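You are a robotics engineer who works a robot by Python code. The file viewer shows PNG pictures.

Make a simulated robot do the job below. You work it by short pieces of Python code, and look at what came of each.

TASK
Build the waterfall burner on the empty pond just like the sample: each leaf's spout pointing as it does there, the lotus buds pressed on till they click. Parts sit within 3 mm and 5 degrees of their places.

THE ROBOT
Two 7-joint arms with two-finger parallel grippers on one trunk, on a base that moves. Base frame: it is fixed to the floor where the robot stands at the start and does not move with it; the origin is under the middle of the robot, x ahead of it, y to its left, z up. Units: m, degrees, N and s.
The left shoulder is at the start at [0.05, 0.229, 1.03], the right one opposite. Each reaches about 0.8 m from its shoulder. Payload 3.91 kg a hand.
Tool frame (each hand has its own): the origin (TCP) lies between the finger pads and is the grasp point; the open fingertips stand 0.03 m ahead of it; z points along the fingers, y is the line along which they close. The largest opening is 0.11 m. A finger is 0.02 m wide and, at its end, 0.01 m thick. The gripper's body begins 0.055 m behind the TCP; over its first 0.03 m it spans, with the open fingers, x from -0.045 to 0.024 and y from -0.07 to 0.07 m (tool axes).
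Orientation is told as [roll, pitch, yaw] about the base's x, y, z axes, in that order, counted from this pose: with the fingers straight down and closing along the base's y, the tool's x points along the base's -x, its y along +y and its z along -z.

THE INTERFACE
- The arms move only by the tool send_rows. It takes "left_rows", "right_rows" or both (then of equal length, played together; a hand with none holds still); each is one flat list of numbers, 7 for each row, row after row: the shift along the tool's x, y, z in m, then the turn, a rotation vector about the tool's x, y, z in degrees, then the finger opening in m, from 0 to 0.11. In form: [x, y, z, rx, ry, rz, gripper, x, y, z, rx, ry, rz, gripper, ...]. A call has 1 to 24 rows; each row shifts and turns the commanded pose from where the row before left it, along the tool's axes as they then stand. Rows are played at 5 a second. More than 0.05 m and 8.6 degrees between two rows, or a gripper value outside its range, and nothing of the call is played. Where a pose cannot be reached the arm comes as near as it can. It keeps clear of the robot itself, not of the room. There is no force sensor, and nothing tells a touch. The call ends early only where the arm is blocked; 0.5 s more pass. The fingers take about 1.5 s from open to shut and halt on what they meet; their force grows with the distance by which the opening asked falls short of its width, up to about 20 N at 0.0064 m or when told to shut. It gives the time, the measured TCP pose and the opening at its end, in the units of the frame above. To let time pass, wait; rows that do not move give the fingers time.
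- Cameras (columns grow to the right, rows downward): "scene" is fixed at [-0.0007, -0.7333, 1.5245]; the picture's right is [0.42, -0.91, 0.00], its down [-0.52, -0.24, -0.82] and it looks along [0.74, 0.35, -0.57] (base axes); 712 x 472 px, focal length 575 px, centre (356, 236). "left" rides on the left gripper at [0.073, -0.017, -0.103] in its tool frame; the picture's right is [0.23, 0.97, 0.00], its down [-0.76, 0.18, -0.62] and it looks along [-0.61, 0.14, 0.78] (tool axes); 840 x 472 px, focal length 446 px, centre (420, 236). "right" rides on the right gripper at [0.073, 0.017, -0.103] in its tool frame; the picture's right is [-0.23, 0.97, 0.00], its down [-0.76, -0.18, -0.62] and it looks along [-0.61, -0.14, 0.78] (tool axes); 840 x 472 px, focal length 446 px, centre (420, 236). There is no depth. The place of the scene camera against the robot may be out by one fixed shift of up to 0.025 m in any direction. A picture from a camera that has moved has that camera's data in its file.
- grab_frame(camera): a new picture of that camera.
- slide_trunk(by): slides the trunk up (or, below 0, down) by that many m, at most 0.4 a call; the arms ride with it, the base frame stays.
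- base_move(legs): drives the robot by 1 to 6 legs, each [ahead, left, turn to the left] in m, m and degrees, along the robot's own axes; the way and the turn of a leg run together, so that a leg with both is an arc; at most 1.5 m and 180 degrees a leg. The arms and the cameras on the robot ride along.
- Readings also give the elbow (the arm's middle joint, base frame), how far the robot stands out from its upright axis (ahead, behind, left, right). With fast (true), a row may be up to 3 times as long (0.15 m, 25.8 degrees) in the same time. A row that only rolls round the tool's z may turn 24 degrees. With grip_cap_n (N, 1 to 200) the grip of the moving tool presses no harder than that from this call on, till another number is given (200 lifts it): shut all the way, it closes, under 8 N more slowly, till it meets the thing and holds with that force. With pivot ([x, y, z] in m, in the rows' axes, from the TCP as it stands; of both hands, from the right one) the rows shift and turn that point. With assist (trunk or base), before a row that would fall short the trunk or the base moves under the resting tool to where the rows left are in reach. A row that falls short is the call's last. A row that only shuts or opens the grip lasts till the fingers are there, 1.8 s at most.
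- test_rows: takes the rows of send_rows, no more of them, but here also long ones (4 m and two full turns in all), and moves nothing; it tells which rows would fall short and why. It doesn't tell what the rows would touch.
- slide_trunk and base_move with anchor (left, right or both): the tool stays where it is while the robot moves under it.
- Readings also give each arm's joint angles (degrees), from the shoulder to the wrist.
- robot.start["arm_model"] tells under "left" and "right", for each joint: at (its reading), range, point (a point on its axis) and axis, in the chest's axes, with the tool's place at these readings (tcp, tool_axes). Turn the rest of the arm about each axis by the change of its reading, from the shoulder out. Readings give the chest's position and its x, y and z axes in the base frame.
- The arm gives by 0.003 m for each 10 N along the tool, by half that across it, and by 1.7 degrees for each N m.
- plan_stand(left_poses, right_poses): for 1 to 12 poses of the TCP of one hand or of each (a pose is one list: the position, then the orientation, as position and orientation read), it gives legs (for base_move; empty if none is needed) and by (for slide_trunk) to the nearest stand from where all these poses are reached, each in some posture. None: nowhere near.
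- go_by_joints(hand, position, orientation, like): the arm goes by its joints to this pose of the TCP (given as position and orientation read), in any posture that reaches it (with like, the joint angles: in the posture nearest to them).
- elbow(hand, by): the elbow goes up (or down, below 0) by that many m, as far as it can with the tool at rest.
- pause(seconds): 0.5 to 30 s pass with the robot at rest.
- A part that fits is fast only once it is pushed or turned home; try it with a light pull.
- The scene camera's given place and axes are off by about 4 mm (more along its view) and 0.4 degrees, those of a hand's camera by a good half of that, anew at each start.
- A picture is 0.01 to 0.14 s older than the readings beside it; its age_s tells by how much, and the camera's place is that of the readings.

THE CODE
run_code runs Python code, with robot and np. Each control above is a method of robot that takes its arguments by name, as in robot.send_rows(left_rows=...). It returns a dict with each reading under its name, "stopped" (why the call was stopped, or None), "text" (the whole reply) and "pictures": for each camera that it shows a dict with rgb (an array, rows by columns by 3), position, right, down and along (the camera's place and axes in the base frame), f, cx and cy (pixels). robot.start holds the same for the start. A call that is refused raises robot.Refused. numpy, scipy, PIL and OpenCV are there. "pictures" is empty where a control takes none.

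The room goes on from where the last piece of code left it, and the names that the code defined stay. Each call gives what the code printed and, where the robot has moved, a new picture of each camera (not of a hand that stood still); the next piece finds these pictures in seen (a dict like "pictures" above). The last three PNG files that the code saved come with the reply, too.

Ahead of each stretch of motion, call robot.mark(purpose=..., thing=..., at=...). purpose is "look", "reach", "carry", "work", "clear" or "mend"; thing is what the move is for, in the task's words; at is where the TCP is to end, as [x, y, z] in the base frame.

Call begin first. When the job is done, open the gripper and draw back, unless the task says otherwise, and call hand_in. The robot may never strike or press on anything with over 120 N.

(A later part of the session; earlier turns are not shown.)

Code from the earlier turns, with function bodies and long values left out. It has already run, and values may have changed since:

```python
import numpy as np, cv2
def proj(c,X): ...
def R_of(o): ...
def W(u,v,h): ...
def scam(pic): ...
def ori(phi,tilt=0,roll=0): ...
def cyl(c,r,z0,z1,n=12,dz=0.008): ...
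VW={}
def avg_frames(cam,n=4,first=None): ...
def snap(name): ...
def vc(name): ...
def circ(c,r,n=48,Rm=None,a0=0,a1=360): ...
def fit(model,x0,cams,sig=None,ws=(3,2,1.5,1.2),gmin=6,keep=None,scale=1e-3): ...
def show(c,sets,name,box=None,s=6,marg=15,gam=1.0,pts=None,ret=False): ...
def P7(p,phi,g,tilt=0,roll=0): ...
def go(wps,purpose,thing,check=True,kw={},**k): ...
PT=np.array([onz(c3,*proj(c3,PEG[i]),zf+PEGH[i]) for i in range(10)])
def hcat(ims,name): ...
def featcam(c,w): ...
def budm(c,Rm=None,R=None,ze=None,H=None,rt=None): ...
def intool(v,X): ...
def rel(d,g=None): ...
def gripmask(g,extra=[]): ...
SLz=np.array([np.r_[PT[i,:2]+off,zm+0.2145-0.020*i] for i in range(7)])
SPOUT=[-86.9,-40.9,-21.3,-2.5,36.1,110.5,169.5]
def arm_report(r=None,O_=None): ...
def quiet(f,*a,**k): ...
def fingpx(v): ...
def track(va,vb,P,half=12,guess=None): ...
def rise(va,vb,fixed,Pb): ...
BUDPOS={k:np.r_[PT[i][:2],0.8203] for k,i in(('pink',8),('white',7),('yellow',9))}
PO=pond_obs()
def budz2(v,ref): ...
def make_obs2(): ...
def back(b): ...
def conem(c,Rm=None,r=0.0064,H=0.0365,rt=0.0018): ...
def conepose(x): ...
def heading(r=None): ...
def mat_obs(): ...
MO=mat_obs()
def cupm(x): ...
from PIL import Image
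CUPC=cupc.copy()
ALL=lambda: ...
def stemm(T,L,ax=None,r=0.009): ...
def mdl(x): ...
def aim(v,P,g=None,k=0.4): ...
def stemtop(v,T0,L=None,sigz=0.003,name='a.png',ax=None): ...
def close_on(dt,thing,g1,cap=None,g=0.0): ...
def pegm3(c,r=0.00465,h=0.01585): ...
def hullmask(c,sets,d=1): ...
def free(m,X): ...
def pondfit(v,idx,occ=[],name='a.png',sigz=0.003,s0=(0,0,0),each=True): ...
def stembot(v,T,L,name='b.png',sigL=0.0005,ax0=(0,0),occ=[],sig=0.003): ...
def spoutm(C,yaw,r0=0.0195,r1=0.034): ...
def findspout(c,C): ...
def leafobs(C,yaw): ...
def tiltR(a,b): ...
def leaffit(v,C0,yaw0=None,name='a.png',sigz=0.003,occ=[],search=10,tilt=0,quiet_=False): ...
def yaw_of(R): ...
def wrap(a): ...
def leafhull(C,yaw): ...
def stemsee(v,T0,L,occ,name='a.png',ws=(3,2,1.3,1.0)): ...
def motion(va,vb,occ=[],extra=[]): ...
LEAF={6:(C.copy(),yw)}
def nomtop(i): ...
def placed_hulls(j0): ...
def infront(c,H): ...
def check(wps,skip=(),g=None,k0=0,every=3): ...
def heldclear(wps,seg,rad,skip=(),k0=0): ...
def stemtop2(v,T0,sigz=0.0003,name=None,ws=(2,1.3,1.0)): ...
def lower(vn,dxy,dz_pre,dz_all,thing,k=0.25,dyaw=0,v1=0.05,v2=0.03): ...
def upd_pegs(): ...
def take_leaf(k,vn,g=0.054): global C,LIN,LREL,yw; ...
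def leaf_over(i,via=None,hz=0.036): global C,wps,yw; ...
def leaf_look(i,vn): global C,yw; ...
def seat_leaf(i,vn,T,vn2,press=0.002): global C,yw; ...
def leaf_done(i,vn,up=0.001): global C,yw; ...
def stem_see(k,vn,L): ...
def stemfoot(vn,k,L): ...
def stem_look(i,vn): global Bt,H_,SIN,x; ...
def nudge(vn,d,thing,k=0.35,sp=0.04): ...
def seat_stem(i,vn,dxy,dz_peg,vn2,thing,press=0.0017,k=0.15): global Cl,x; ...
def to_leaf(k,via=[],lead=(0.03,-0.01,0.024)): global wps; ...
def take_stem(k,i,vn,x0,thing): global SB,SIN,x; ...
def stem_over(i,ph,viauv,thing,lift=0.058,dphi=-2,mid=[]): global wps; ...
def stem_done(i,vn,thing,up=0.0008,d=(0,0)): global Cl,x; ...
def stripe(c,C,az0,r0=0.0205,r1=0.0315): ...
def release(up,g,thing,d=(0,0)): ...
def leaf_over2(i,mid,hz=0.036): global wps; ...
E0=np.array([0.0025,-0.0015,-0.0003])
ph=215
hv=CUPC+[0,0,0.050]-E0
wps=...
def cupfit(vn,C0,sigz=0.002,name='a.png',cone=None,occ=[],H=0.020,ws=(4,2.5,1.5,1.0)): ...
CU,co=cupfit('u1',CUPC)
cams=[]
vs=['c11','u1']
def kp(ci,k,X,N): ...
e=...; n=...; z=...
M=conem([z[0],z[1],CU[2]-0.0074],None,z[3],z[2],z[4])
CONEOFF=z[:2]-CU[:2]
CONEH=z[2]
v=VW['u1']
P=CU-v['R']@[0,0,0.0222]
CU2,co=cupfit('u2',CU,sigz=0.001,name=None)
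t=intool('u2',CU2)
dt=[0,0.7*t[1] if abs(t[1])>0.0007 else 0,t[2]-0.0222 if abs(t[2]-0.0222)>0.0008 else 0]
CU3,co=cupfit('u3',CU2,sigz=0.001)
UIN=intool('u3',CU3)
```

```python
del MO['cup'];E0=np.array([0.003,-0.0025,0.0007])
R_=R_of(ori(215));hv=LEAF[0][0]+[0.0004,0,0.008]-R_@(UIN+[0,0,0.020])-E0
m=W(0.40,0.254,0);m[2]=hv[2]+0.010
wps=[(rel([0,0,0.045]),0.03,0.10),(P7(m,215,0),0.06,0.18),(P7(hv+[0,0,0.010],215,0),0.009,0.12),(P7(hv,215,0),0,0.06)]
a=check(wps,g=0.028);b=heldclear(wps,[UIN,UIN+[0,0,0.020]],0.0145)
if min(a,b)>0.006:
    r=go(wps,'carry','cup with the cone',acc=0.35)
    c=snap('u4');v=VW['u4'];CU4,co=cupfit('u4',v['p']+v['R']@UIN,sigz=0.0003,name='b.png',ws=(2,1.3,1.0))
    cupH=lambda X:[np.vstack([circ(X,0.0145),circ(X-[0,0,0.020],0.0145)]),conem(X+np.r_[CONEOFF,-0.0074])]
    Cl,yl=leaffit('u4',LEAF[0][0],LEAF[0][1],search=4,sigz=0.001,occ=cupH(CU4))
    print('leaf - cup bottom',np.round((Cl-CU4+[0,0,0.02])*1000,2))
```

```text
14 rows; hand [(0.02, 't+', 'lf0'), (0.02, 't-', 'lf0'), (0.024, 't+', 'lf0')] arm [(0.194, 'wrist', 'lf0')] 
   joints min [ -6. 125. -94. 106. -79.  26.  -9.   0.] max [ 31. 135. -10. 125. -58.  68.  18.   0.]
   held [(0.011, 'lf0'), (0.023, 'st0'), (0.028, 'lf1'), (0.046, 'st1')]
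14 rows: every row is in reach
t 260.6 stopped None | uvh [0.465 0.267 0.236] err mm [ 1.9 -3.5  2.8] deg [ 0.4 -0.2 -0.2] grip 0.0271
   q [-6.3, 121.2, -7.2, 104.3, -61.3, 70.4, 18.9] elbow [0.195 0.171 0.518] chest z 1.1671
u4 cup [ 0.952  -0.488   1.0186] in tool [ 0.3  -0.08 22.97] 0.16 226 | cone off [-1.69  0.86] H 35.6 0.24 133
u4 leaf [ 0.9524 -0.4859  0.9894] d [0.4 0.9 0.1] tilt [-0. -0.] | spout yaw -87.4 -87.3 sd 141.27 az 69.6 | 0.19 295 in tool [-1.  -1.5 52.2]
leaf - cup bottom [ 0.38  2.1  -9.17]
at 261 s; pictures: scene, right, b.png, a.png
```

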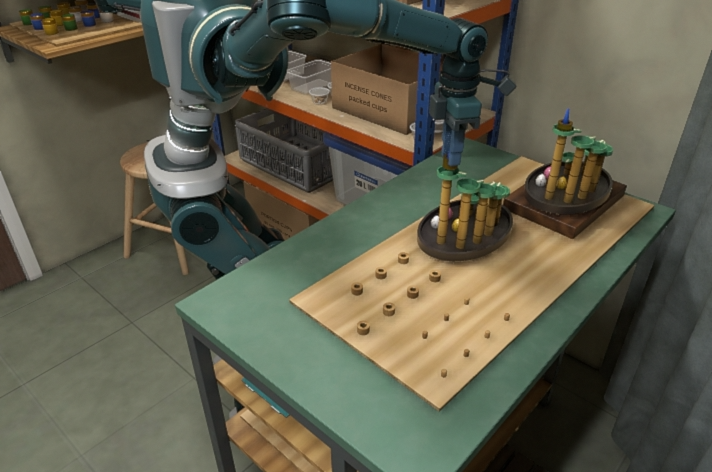

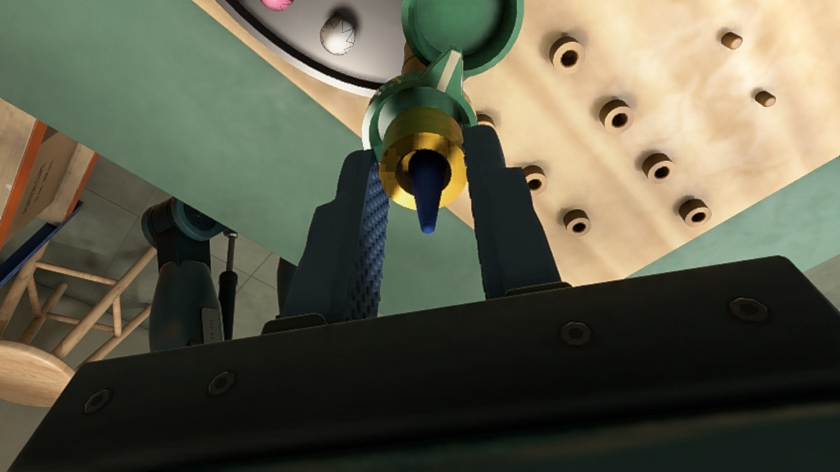

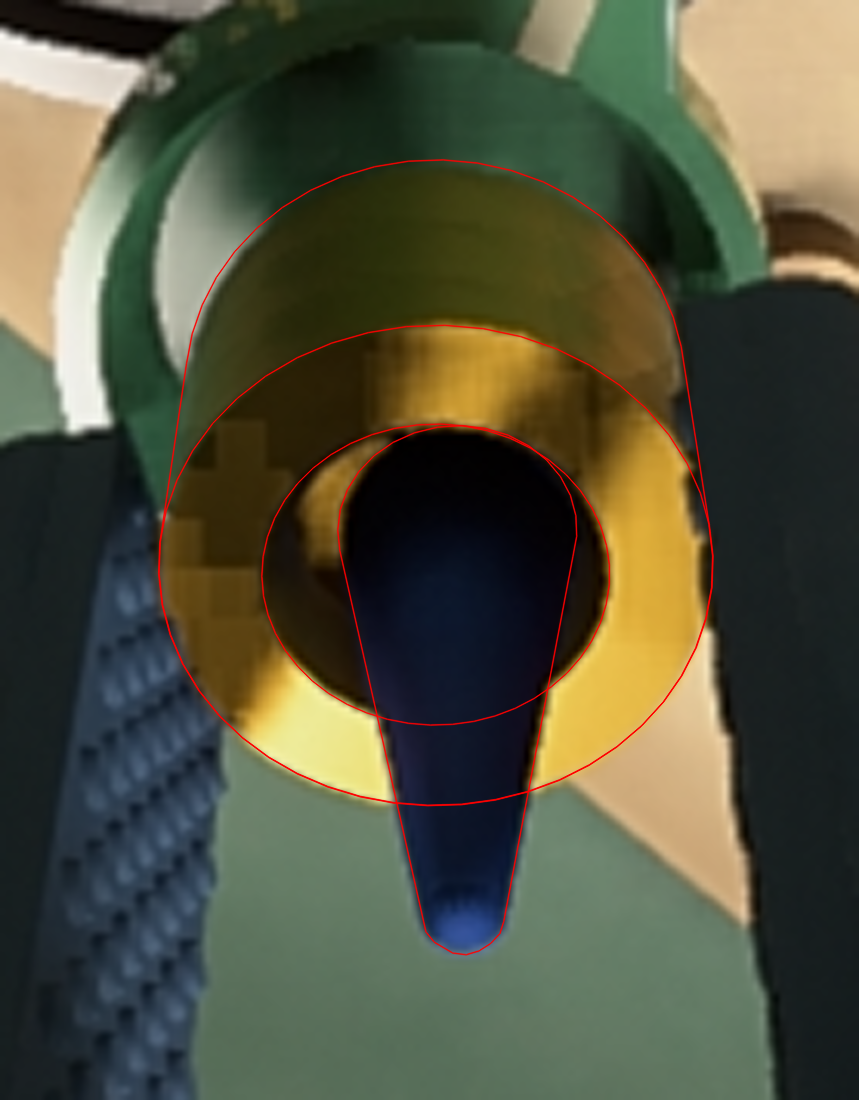

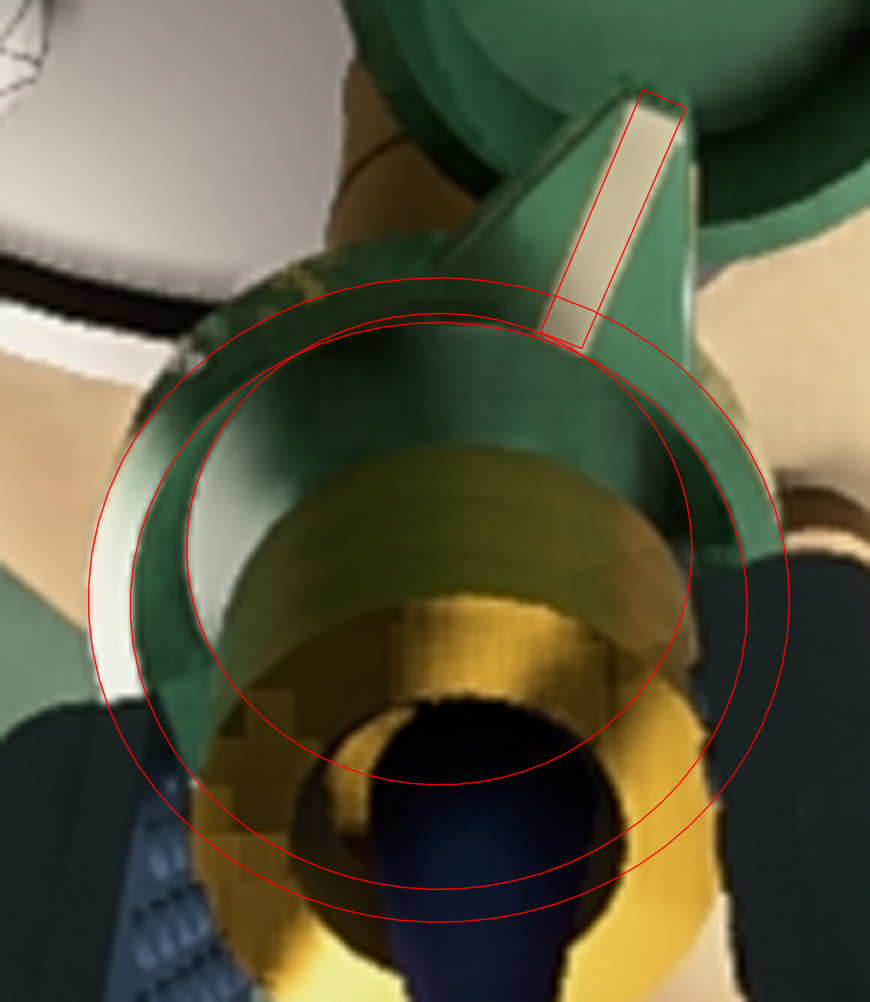

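```python
v=VW['u4'];q1=aim('u4',v['p']+[0.0007,0.0020,-0.007],k=0.3);q2=q1.copy();q2[2]-=0.0075
r=go([(q1,0.003,0.03),(q2,0,0.025)],'carry','cup with the cone')
c=snap('u5');v=VW['u5'];CU5,co=cupfit('u5',v['p']+v['R']@UIN,sigz=0.0003,name=None,ws=(2,1.3,1.0))
Cl,yl=leaffit('u5',LEAF[0][0],LEAF[0][1],search=4,sigz=0.001,occ=cupH(CU5))
print('leaf floor - cup bottom',np.round((Cl-CU5+[0,0,0.011])*1000,2))
```

```text
3 rows: every row is in reach
t 261.7 stopped None | uvh [0.465 0.266 0.221] err mm [ 1.6 -3.9  1.8] deg [ 0.4 -0.2 -0.2] grip 0.0271
   q [-7.4, 120.5, -7.9, 105.4, -62.7, 68.4, 19.9] elbow [0.197 0.172 0.514] chest z 1.1671
u5 cup [ 0.952  -0.4866  1.0044] in tool [ 0.4  -0.06 22.86] 0.17 203 | cone off [-1.73  0.9 ] H 35.6 0.25 134
u5 leaf [ 0.9519 -0.4865  0.9892] d [-0.2  0.3 -0.1] tilt [ 0. -0.] | spout yaw -87.3 -87.2 sd 134.56 az 69.5 | 0.22 220 in tool [ 0.3  0.  38.1]
leaf floor - cup bottom [-0.05  0.08 -4.22]
at 262 s; pictures: scene, right, a.png
```

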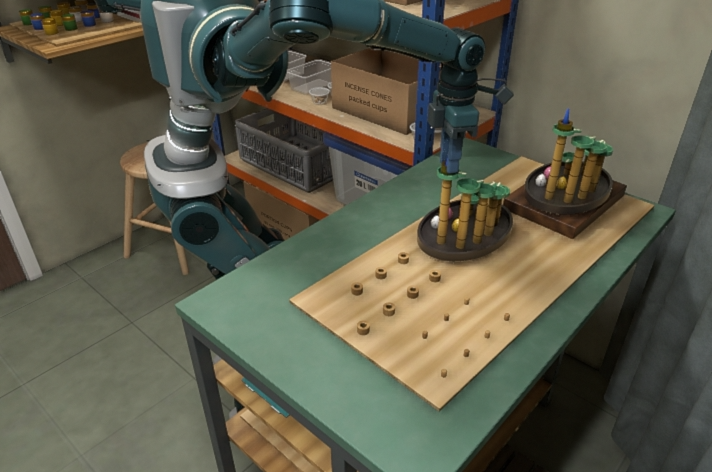

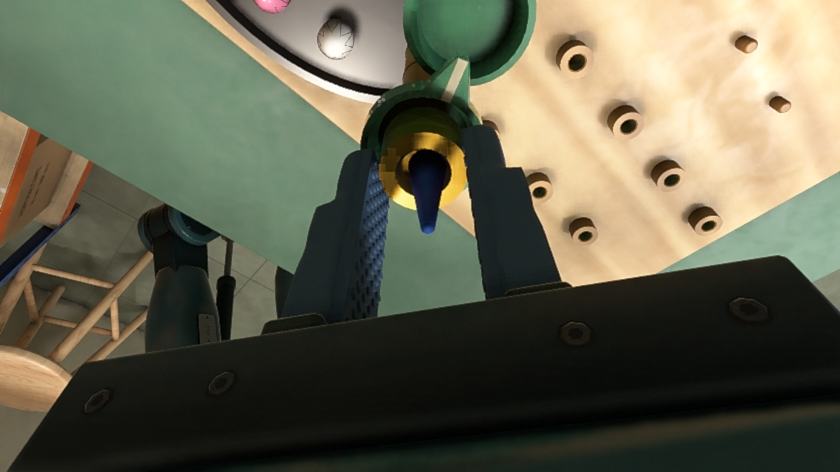

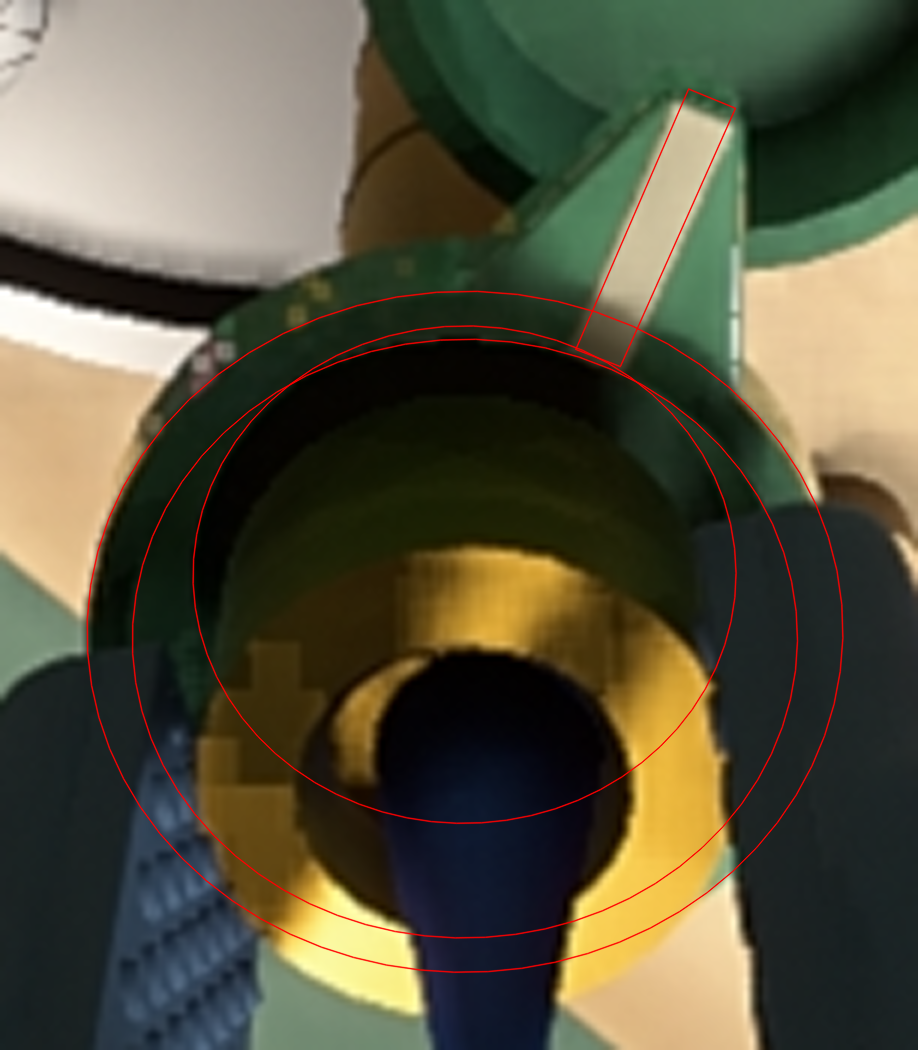

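```python
r=go([(rel([0.0004,0.0002,-0.0045]),0,0.012)],'carry','cup with the cone')
c=snap('u6');v=VW['u6'];CU6,co=cupfit('u6',v['p']+v['R']@UIN,sigz=0.0003,name=None,ws=(2,1.3,1.0))
Cl,yl=leaffit('u6',LEAF[0][0],LEAF[0][1],search=4,sigz=0.001,occ=cupH(CU6))
print('leaf floor - cup bottom',np.round((Cl-CU6+[0,0,0.011])*1000,2))
for vn in('u5','u6'):C1,_=leaffit(vn,LEAF[1][0],LEAF[1][1],search=4,sigz=0.002,occ=[leafobs(*LEAF[0])],name=None)
```

```text
3 rows: every row is in reach
t 262.5 stopped None | uvh [0.465 0.264 0.219] err mm [ 2.1 -2.7  4.2] deg [ 0.26 -0.18 -0.2 ] grip 0.0271
   q [-7.8, 120.4, -7.8, 105.6, -63.0, 67.9, 20.2] elbow [0.2   0.176 0.512] chest z 1.1672
u6 cup [ 0.953  -0.4857  1.0015] in tool [ 0.45 -0.05 22.78] 0.15 228 | cone off [-1.84  1.19] H 35.1 0.21 135
u6 leaf [ 0.9531 -0.4861  0.9882] d [ 1.   0.7 -1.1] tilt [-0.  0.] | spout yaw -87.5 -87.6 sd 145.42 az 69.7 | 0.19 210 in tool [ 0.9  0.2 36.1]
leaf floor - cup bottom [ 0.08 -0.49 -2.28]
u5 leaf [ 0.9535 -0.5267  0.9701] d [-0.3 -2.   0.7] tilt [-0.  0.] | spout yaw 318.9 nan sd 0.0 az 23.3 | 0.19 433 in tool [33.5 23.1 57. ]
u6 leaf [ 0.9537 -0.5264  0.9697] d [-0.1 -1.7  0.2] tilt [-0.  0.] | spout yaw 318.9 nan sd 0.0 az 23.3 | 0.19 458 in tool [33.5 24.1 54.4]
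at 263 s; pictures: scene, a.png
```

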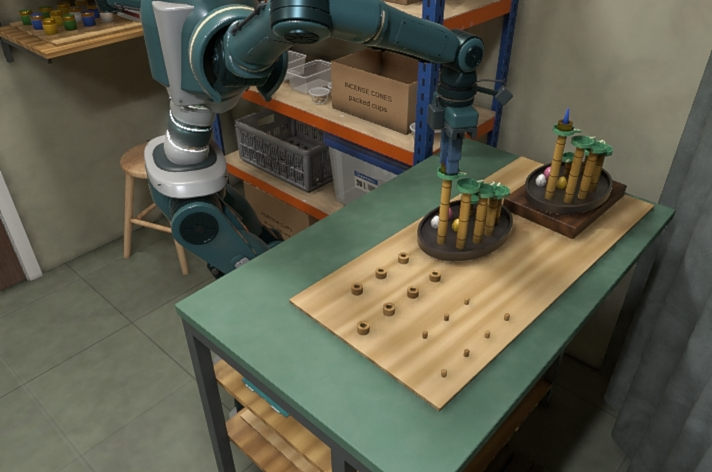

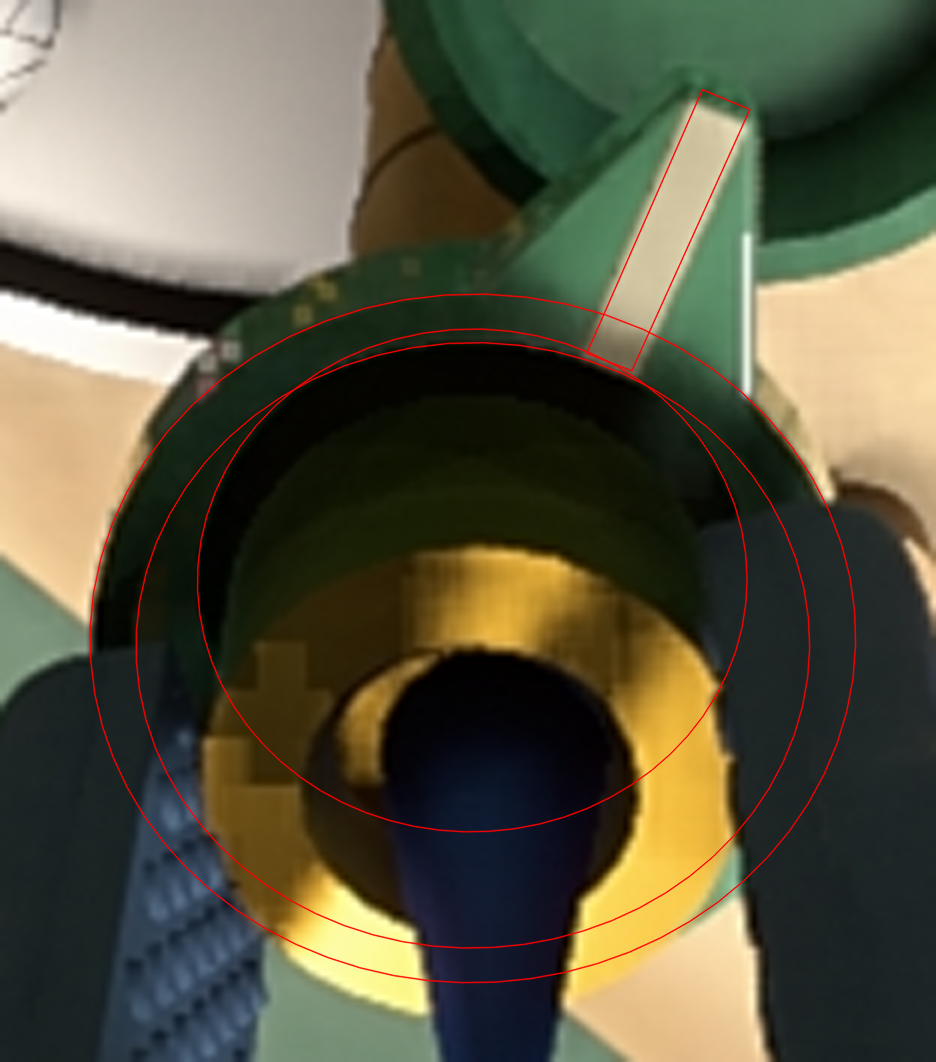

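```python
release(0.0018,0.044,'cup with the cone')
c=snap('u7');CU7,co=cupfit('u7',CU6,sigz=0.002,name='b.png',ws=(3,2,1.3,1.0))
Cl,yl=leaffit('u7',LEAF[0][0],LEAF[0][1],search=4,sigz=0.001,occ=cupH(CU7),tilt=1)
C1,_=leaffit('u7',LEAF[1][0],LEAF[1][1],search=4,sigz=0.002,occ=[leafobs(*LEAF[0])],name=None)
print('cup - leaf',np.round((CU7-Cl)*1000,2),'leaf - prev',np.round((Cl-C1)*1000,2))
```

```text
t 263.2 stopped None | uvh [0.465 0.264 0.218] err mm [ 2.1 -2.4  2. ] deg [ 0.26 -0.18 -0.2 ] grip 0.0444
   q [-7.8, 120.5, -7.8, 105.8, -63.0, 67.9, 20.3] elbow [0.2   0.176 0.512] chest z 1.1671
u7 cup [ 0.9522 -0.4856  1.0018] in tool [ 0.14  0.73 22.07] 0.18 313 | cone off [-0.04 -2.61] H 40.7 0.31 141
u7 leaf [ 0.9523 -0.4863  0.9893] d [0.2 0.5 0.1] tilt [0.  0.1] | spout yaw -87.2 -87.3 sd 117.53 az 69.4 | 0.18 448 in tool [ 0.8  1.2 34.5]
u7 leaf [ 0.9537 -0.5264  0.9699] d [-0.1 -1.7  0.4] tilt [-0.  0.] | spout yaw 318.9 nan sd 0.0 az 23.3 | 0.18 468 in tool [33.8 24.2 53.7]
cup - leaf [-0.09  0.75 12.41] leaf - prev [-1.49 40.08 19.46]
at 263 s; pictures: scene, right, b.png, a.png
```

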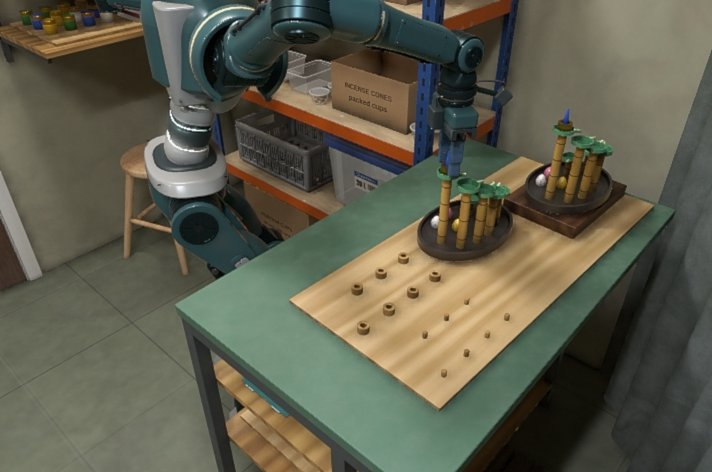

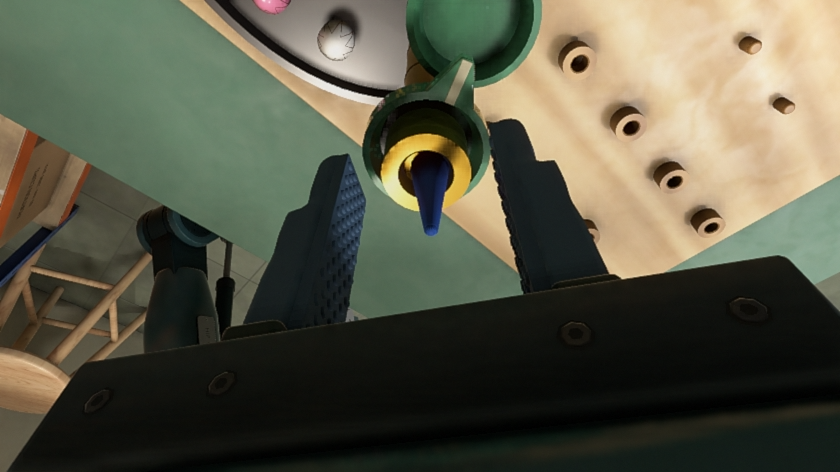

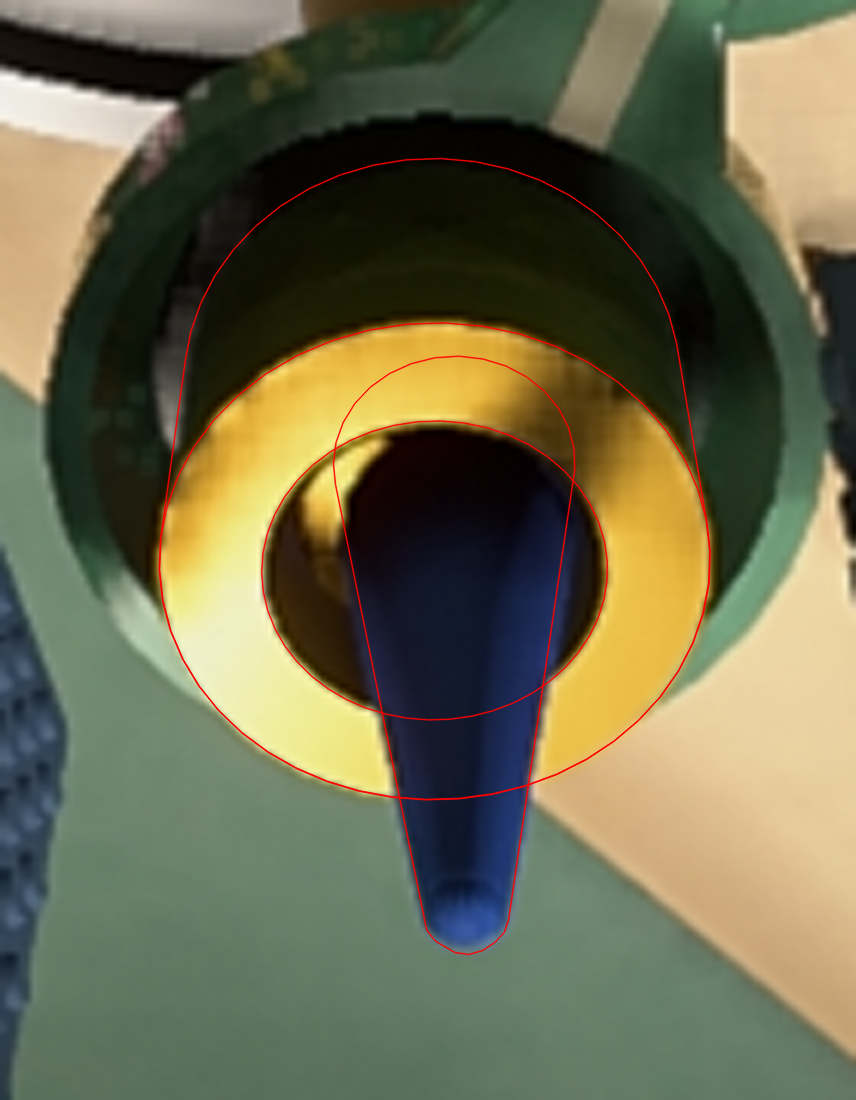

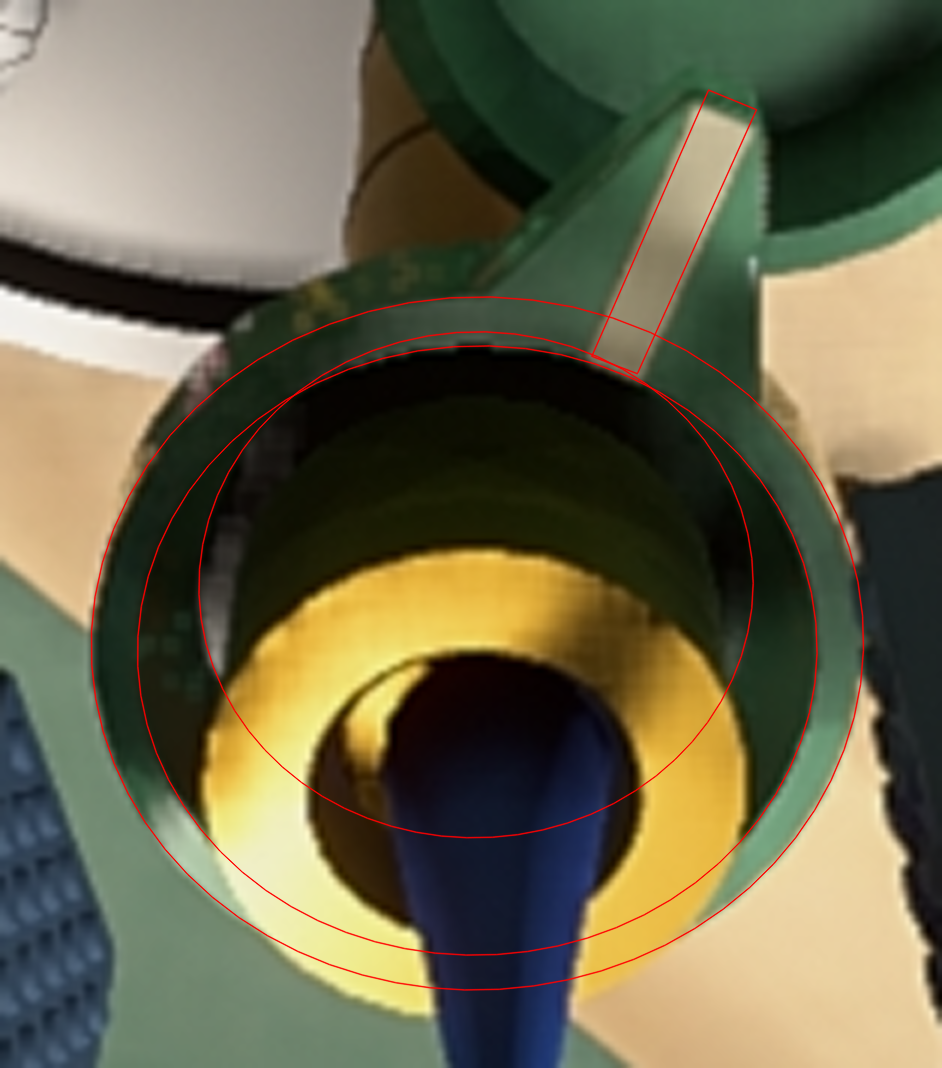

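```python
PO['cup']=np.vstack([cyl(CU7,0.0144,CU7[2]-0.02,CU7[2],24,0.004),cyl(CU7+np.r_[CONEOFF,0],0.005,CU7[2],CU7[2]+0.029,8,0.003)])
wps=[(rel([0,0,0.040]),0,0.08),(rel([0,0,0.062],0.05),0.02,0.14),(P7(W(0.30,0.245,0.275),215,0.07),0,0.18)]
a=check(wps,k0=1)
if a>0.004:
    r=go(wps,'clear','waterfall burner');arm_report(O_=ALL())
    sp=avg_frames('scene',8);sc=scam(sp[1]);sc['rgb']=sp[0]
    Image.fromarray(cv2.resize(np.ascontiguousarray(sp[0][95:270,405:635]),None,fx=6.5,fy=6.5,interpolation=cv2.INTER_CUBIC)).save('a.png')
```

```text
10 rows; hand [(0.01, 't+', 'cup'), (0.01, 't-', 'cup'), (0.016, 't+', 'cup')] arm [(0.161, 'fore2', 'cup')] 
   joints min [ -5. 121. -49. 105. -62.  70.  -0.   0.] max [ 37. 138.  -8. 119. -58.  76.  20.   0.]
10 rows: every row is in reach
t 266.0 stopped None | uvh [0.304 0.244 0.276] err mm [ 3.7 -0.2  1.4] deg [-0.08 -0.06 -0.1 ] grip 0.0695
   q [37.8, 136.2, -48.4, 118.3, -58.6, 74.2, 1.2] elbow [0.073 0.069 0.534] chest z 1.1675
   clear arm [(0.248, 'wrist', 'cup'), (0.253, 'fore2', 'cup')] hand [(0.133, 't-', 'lf0'), (0.133, 't-', 'cup'), (0.14, 'f-', 'cup')]
at 266 s; pictures: scene, right, a.png
```

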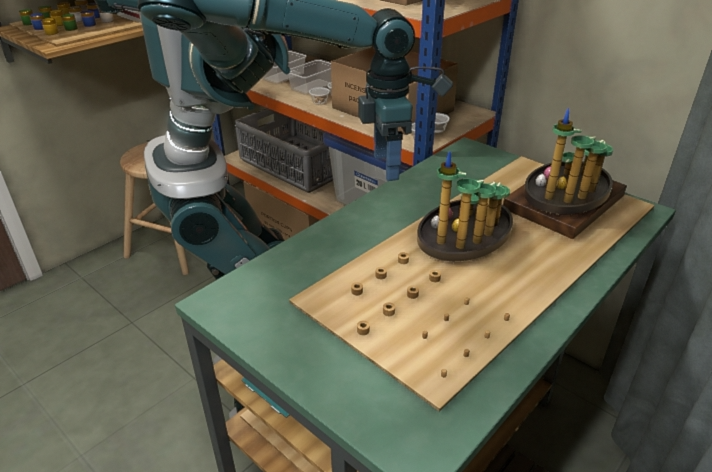

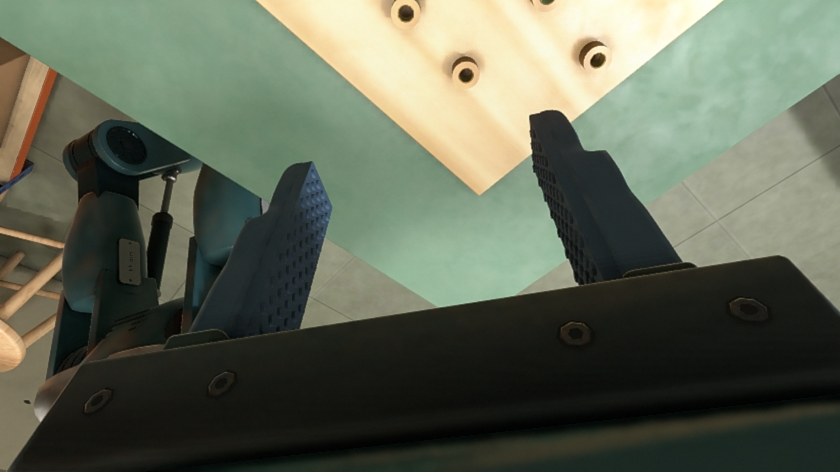

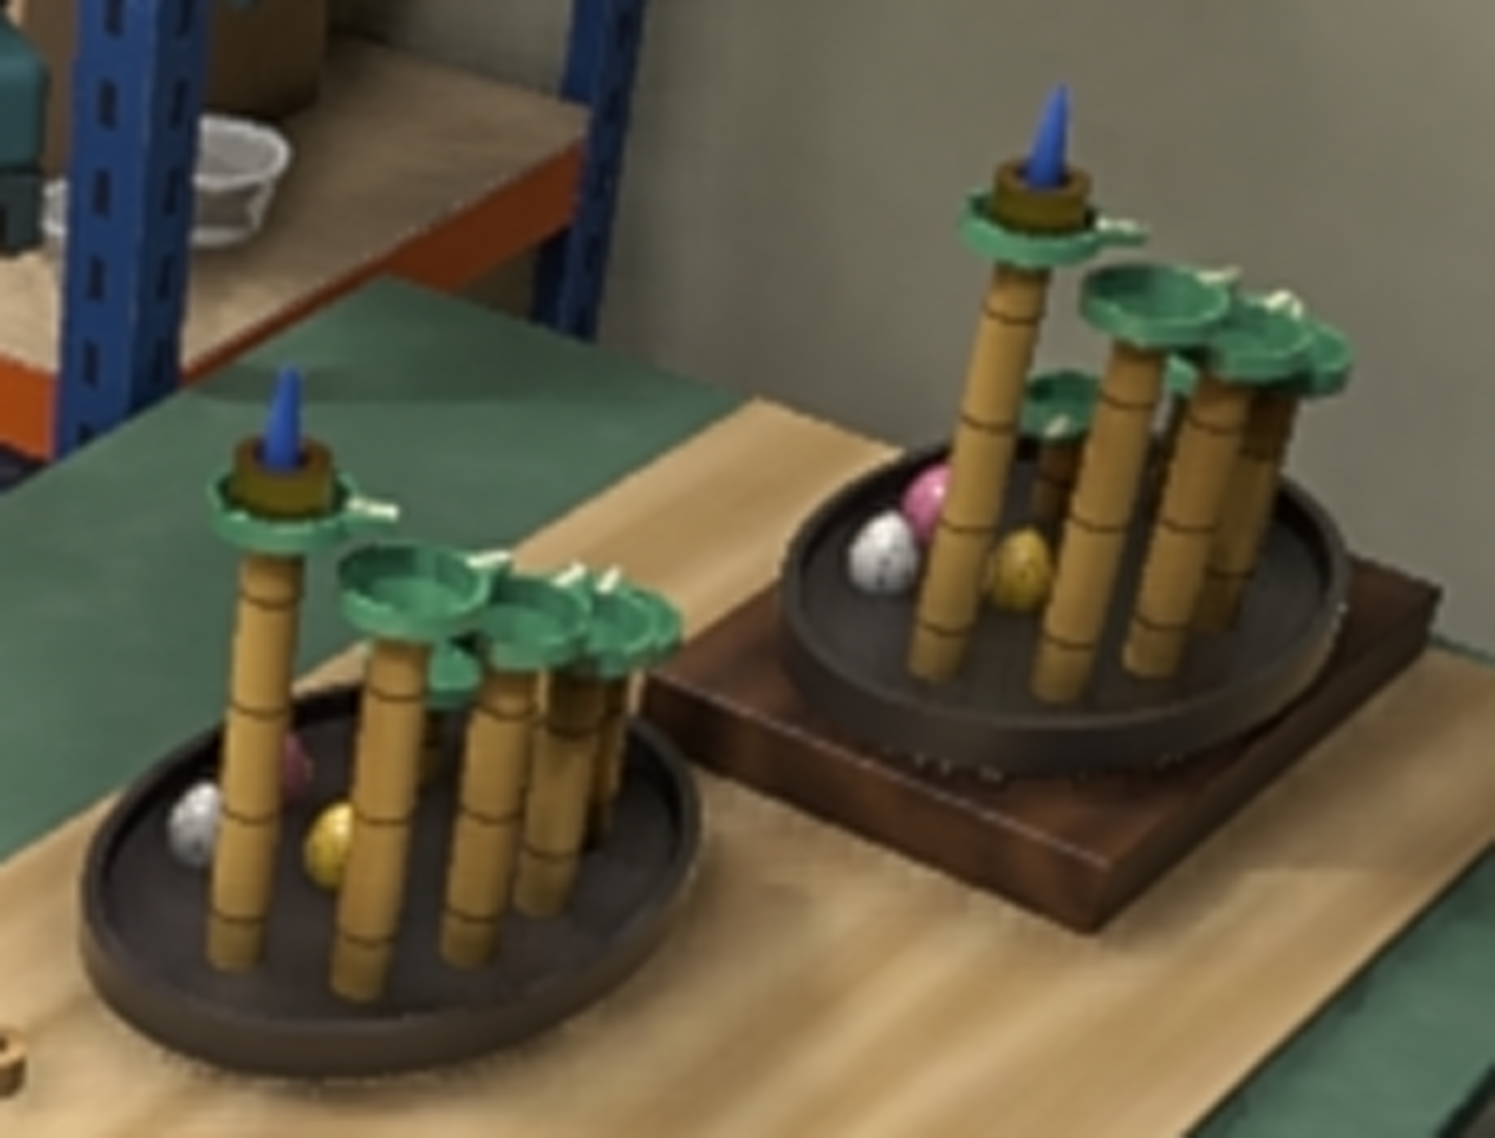

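```python
ims=[]
for vn,js in(('d4',(2,3,4,5,6)),('d6',(3,4,5,6)),('ld6',(5,6))):
    for j in js:
        occ=[P for jj in range(max(j-2,1),j) for P in placed_hulls(jj)[1:3]]
        try:
            Cj,yj=quiet(leaffit,vn,LEAF[j][0],LEAF[j][1],name=None,search=3,sigz=0.001,occ=infront(vc(vn),occ))
            print(vn,'leaf',j,'off nominal mm',np.round((Cj-nomtop(j)-[0,0,0.014])*1000,1),'spout err',round(wrap(yj-SPOUT[j]),1),'contrast',round(stripe(vc(vn),Cj,yj)[2]))
        except Exception as e:print(vn,j,'hidden')
print('at placing:',{j:round(wrap(LEAF[j][1]-SPOUT[j]),1) for j in range(7)})
# scene picture: my burner and the sample, each with the same model drawn on it
def model_at(T0,cone):
    S=[]
    for j in range(4):
        Cj=T0+np.r_[(PT[j]-PT[0])[:2],-0.02*j];S+=[circ(Cj,0.0218),spoutm(Cj,SPOUT[j])]
    top=T0+[0,0,0.0124];return S+[circ(top,0.0144),conem(top+np.r_[cone,-0.0074],None,0.0065,CONEH)]
out=[]
for T0,cone in((LEAF[0][0],CONEOFF),(SLz[0],np.zeros(2))):
    z,e,n=fit(lambda z:[circ(T0+np.r_[(PT[1]-PT[0])[:2],-0.02]+z[0]*sc['right']+z[1]*sc['down'],r_) for r_ in(0.0192,)],[0,0],sc,sig=[.004,.004],ws=(1.5,1.0))
    T=T0+z[0]*sc['right']+z[1]*sc['down'];print('scene shift',np.round(z*1000,1))
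    q=proj(sc,T);out.append(show(sc,model_at(T,cone),None,box=[int(q[0]-18),int(q[1]-28),int(q[0]+62),int(q[1]+35)],s=11,ret=True))
hcat(out,'a.png')
c=vc('b6');show(c,[budm(P+[0,0,0.0005]) for k_,P in BUDPOS.items() if k_!='white'],'b.png',marg=20,s=5)
c=vc('e5');show(c,[budm(P+[0,0,0.0005]) for k_,P in BUDPOS.items() if k_!='yellow'],'c.png',marg=20,s=5)
```

```text
d4 leaf 2 off nominal mm [-0.8  0.8  0.2] spout err -0.6 contrast 140
d4 leaf 3 off nominal mm [-1.3  1.3  0.6] spout err -0.4 contrast 139
d4 leaf 4 off nominal mm [-1.6  2.2  2.3] spout err -0.3 contrast 139
d4 leaf 5 off nominal mm [-1.1  0.7  2.4] spout err 0.1 contrast 172
d4 leaf 6 off nominal mm [-0.7  0.5  2.6] spout err 0.0 contrast 151
d6 leaf 3 off nominal mm [-1.6  2.4  0.6] spout err -0.5 contrast 142
d6 leaf 4 off nominal mm [-1.7  3.   1.7] spout err -0.4 contrast 141
d6 leaf 5 off nominal mm [-1.1  1.4  1.7] spout err 0.1 contrast 162
d6 leaf 6 off nominal mm [-0.8  1.3  2.1] spout err -0.0 contrast 143
ld6 leaf 5 off nominal mm [-1.2 -0.3 -1.2] spout err -0.0 contrast 132
ld6 leaf 6 off nominal mm [-1.5 -0.5 -0.2] spout err 0.0 contrast 123
at placing: {0: -0.3, 1: -0.2, 2: -0.2, 3: -0.1, 4: -0.3, 5: 0.1, 6: -0.1}
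scene shift [-0.9  0.6]
scene shift [-0.2  1.2]
at 266 s; pictures: a.png, b.png, c.png
```

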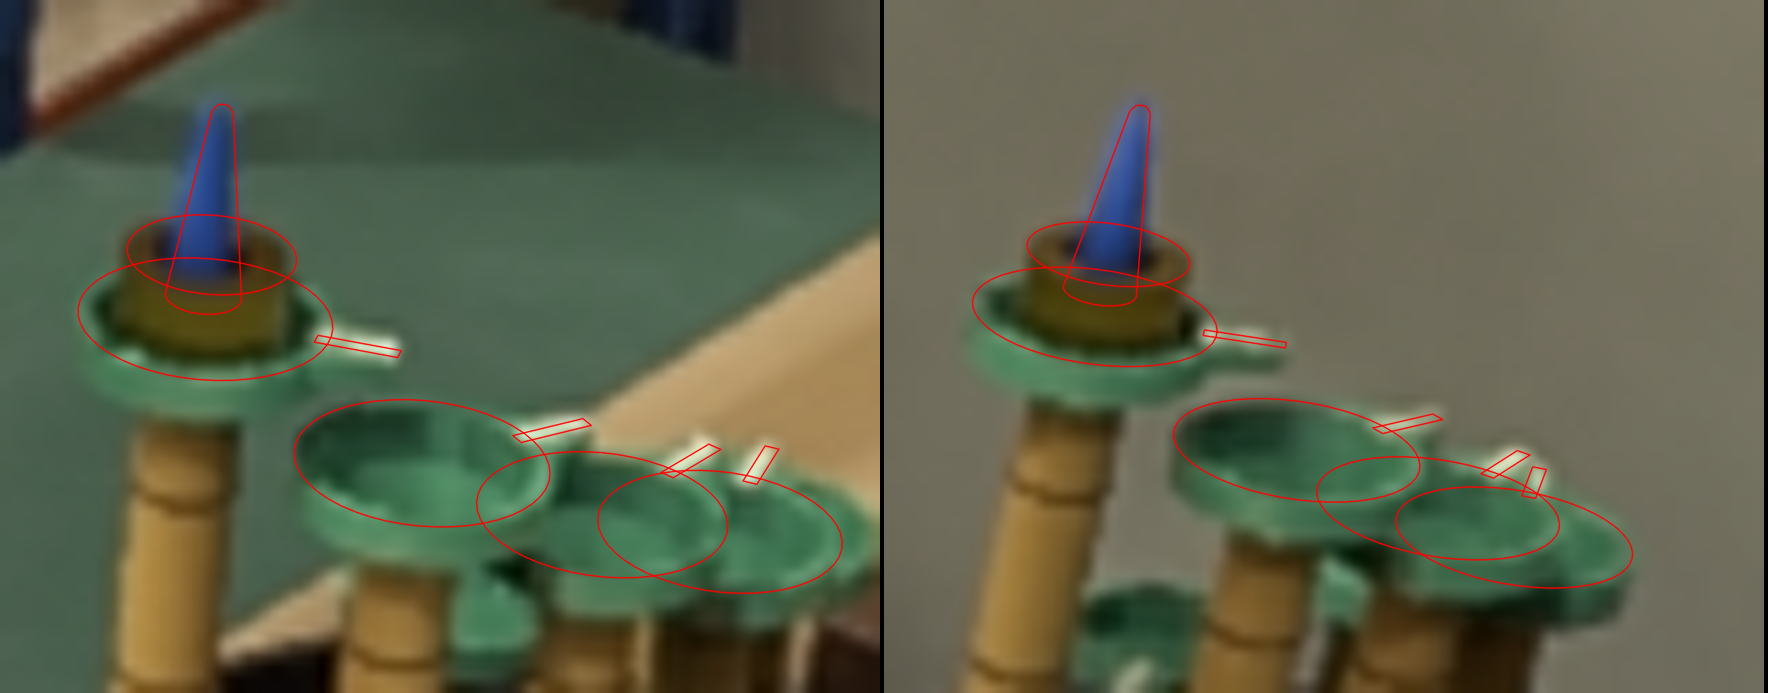

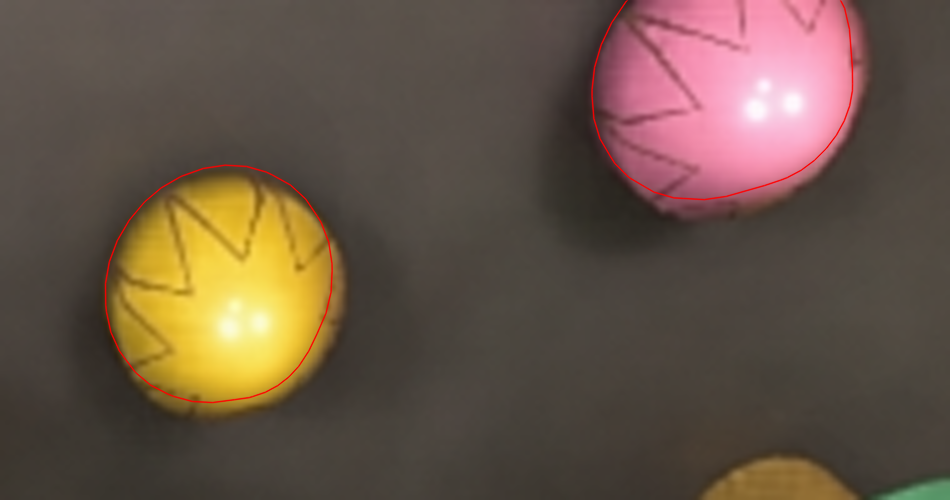

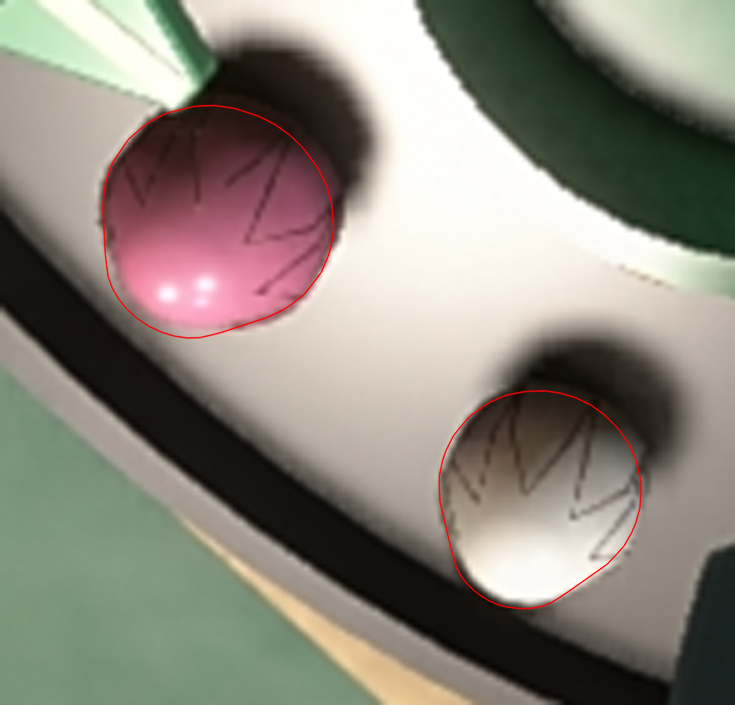

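Request:
hand_in()

```text
Handed in.
```

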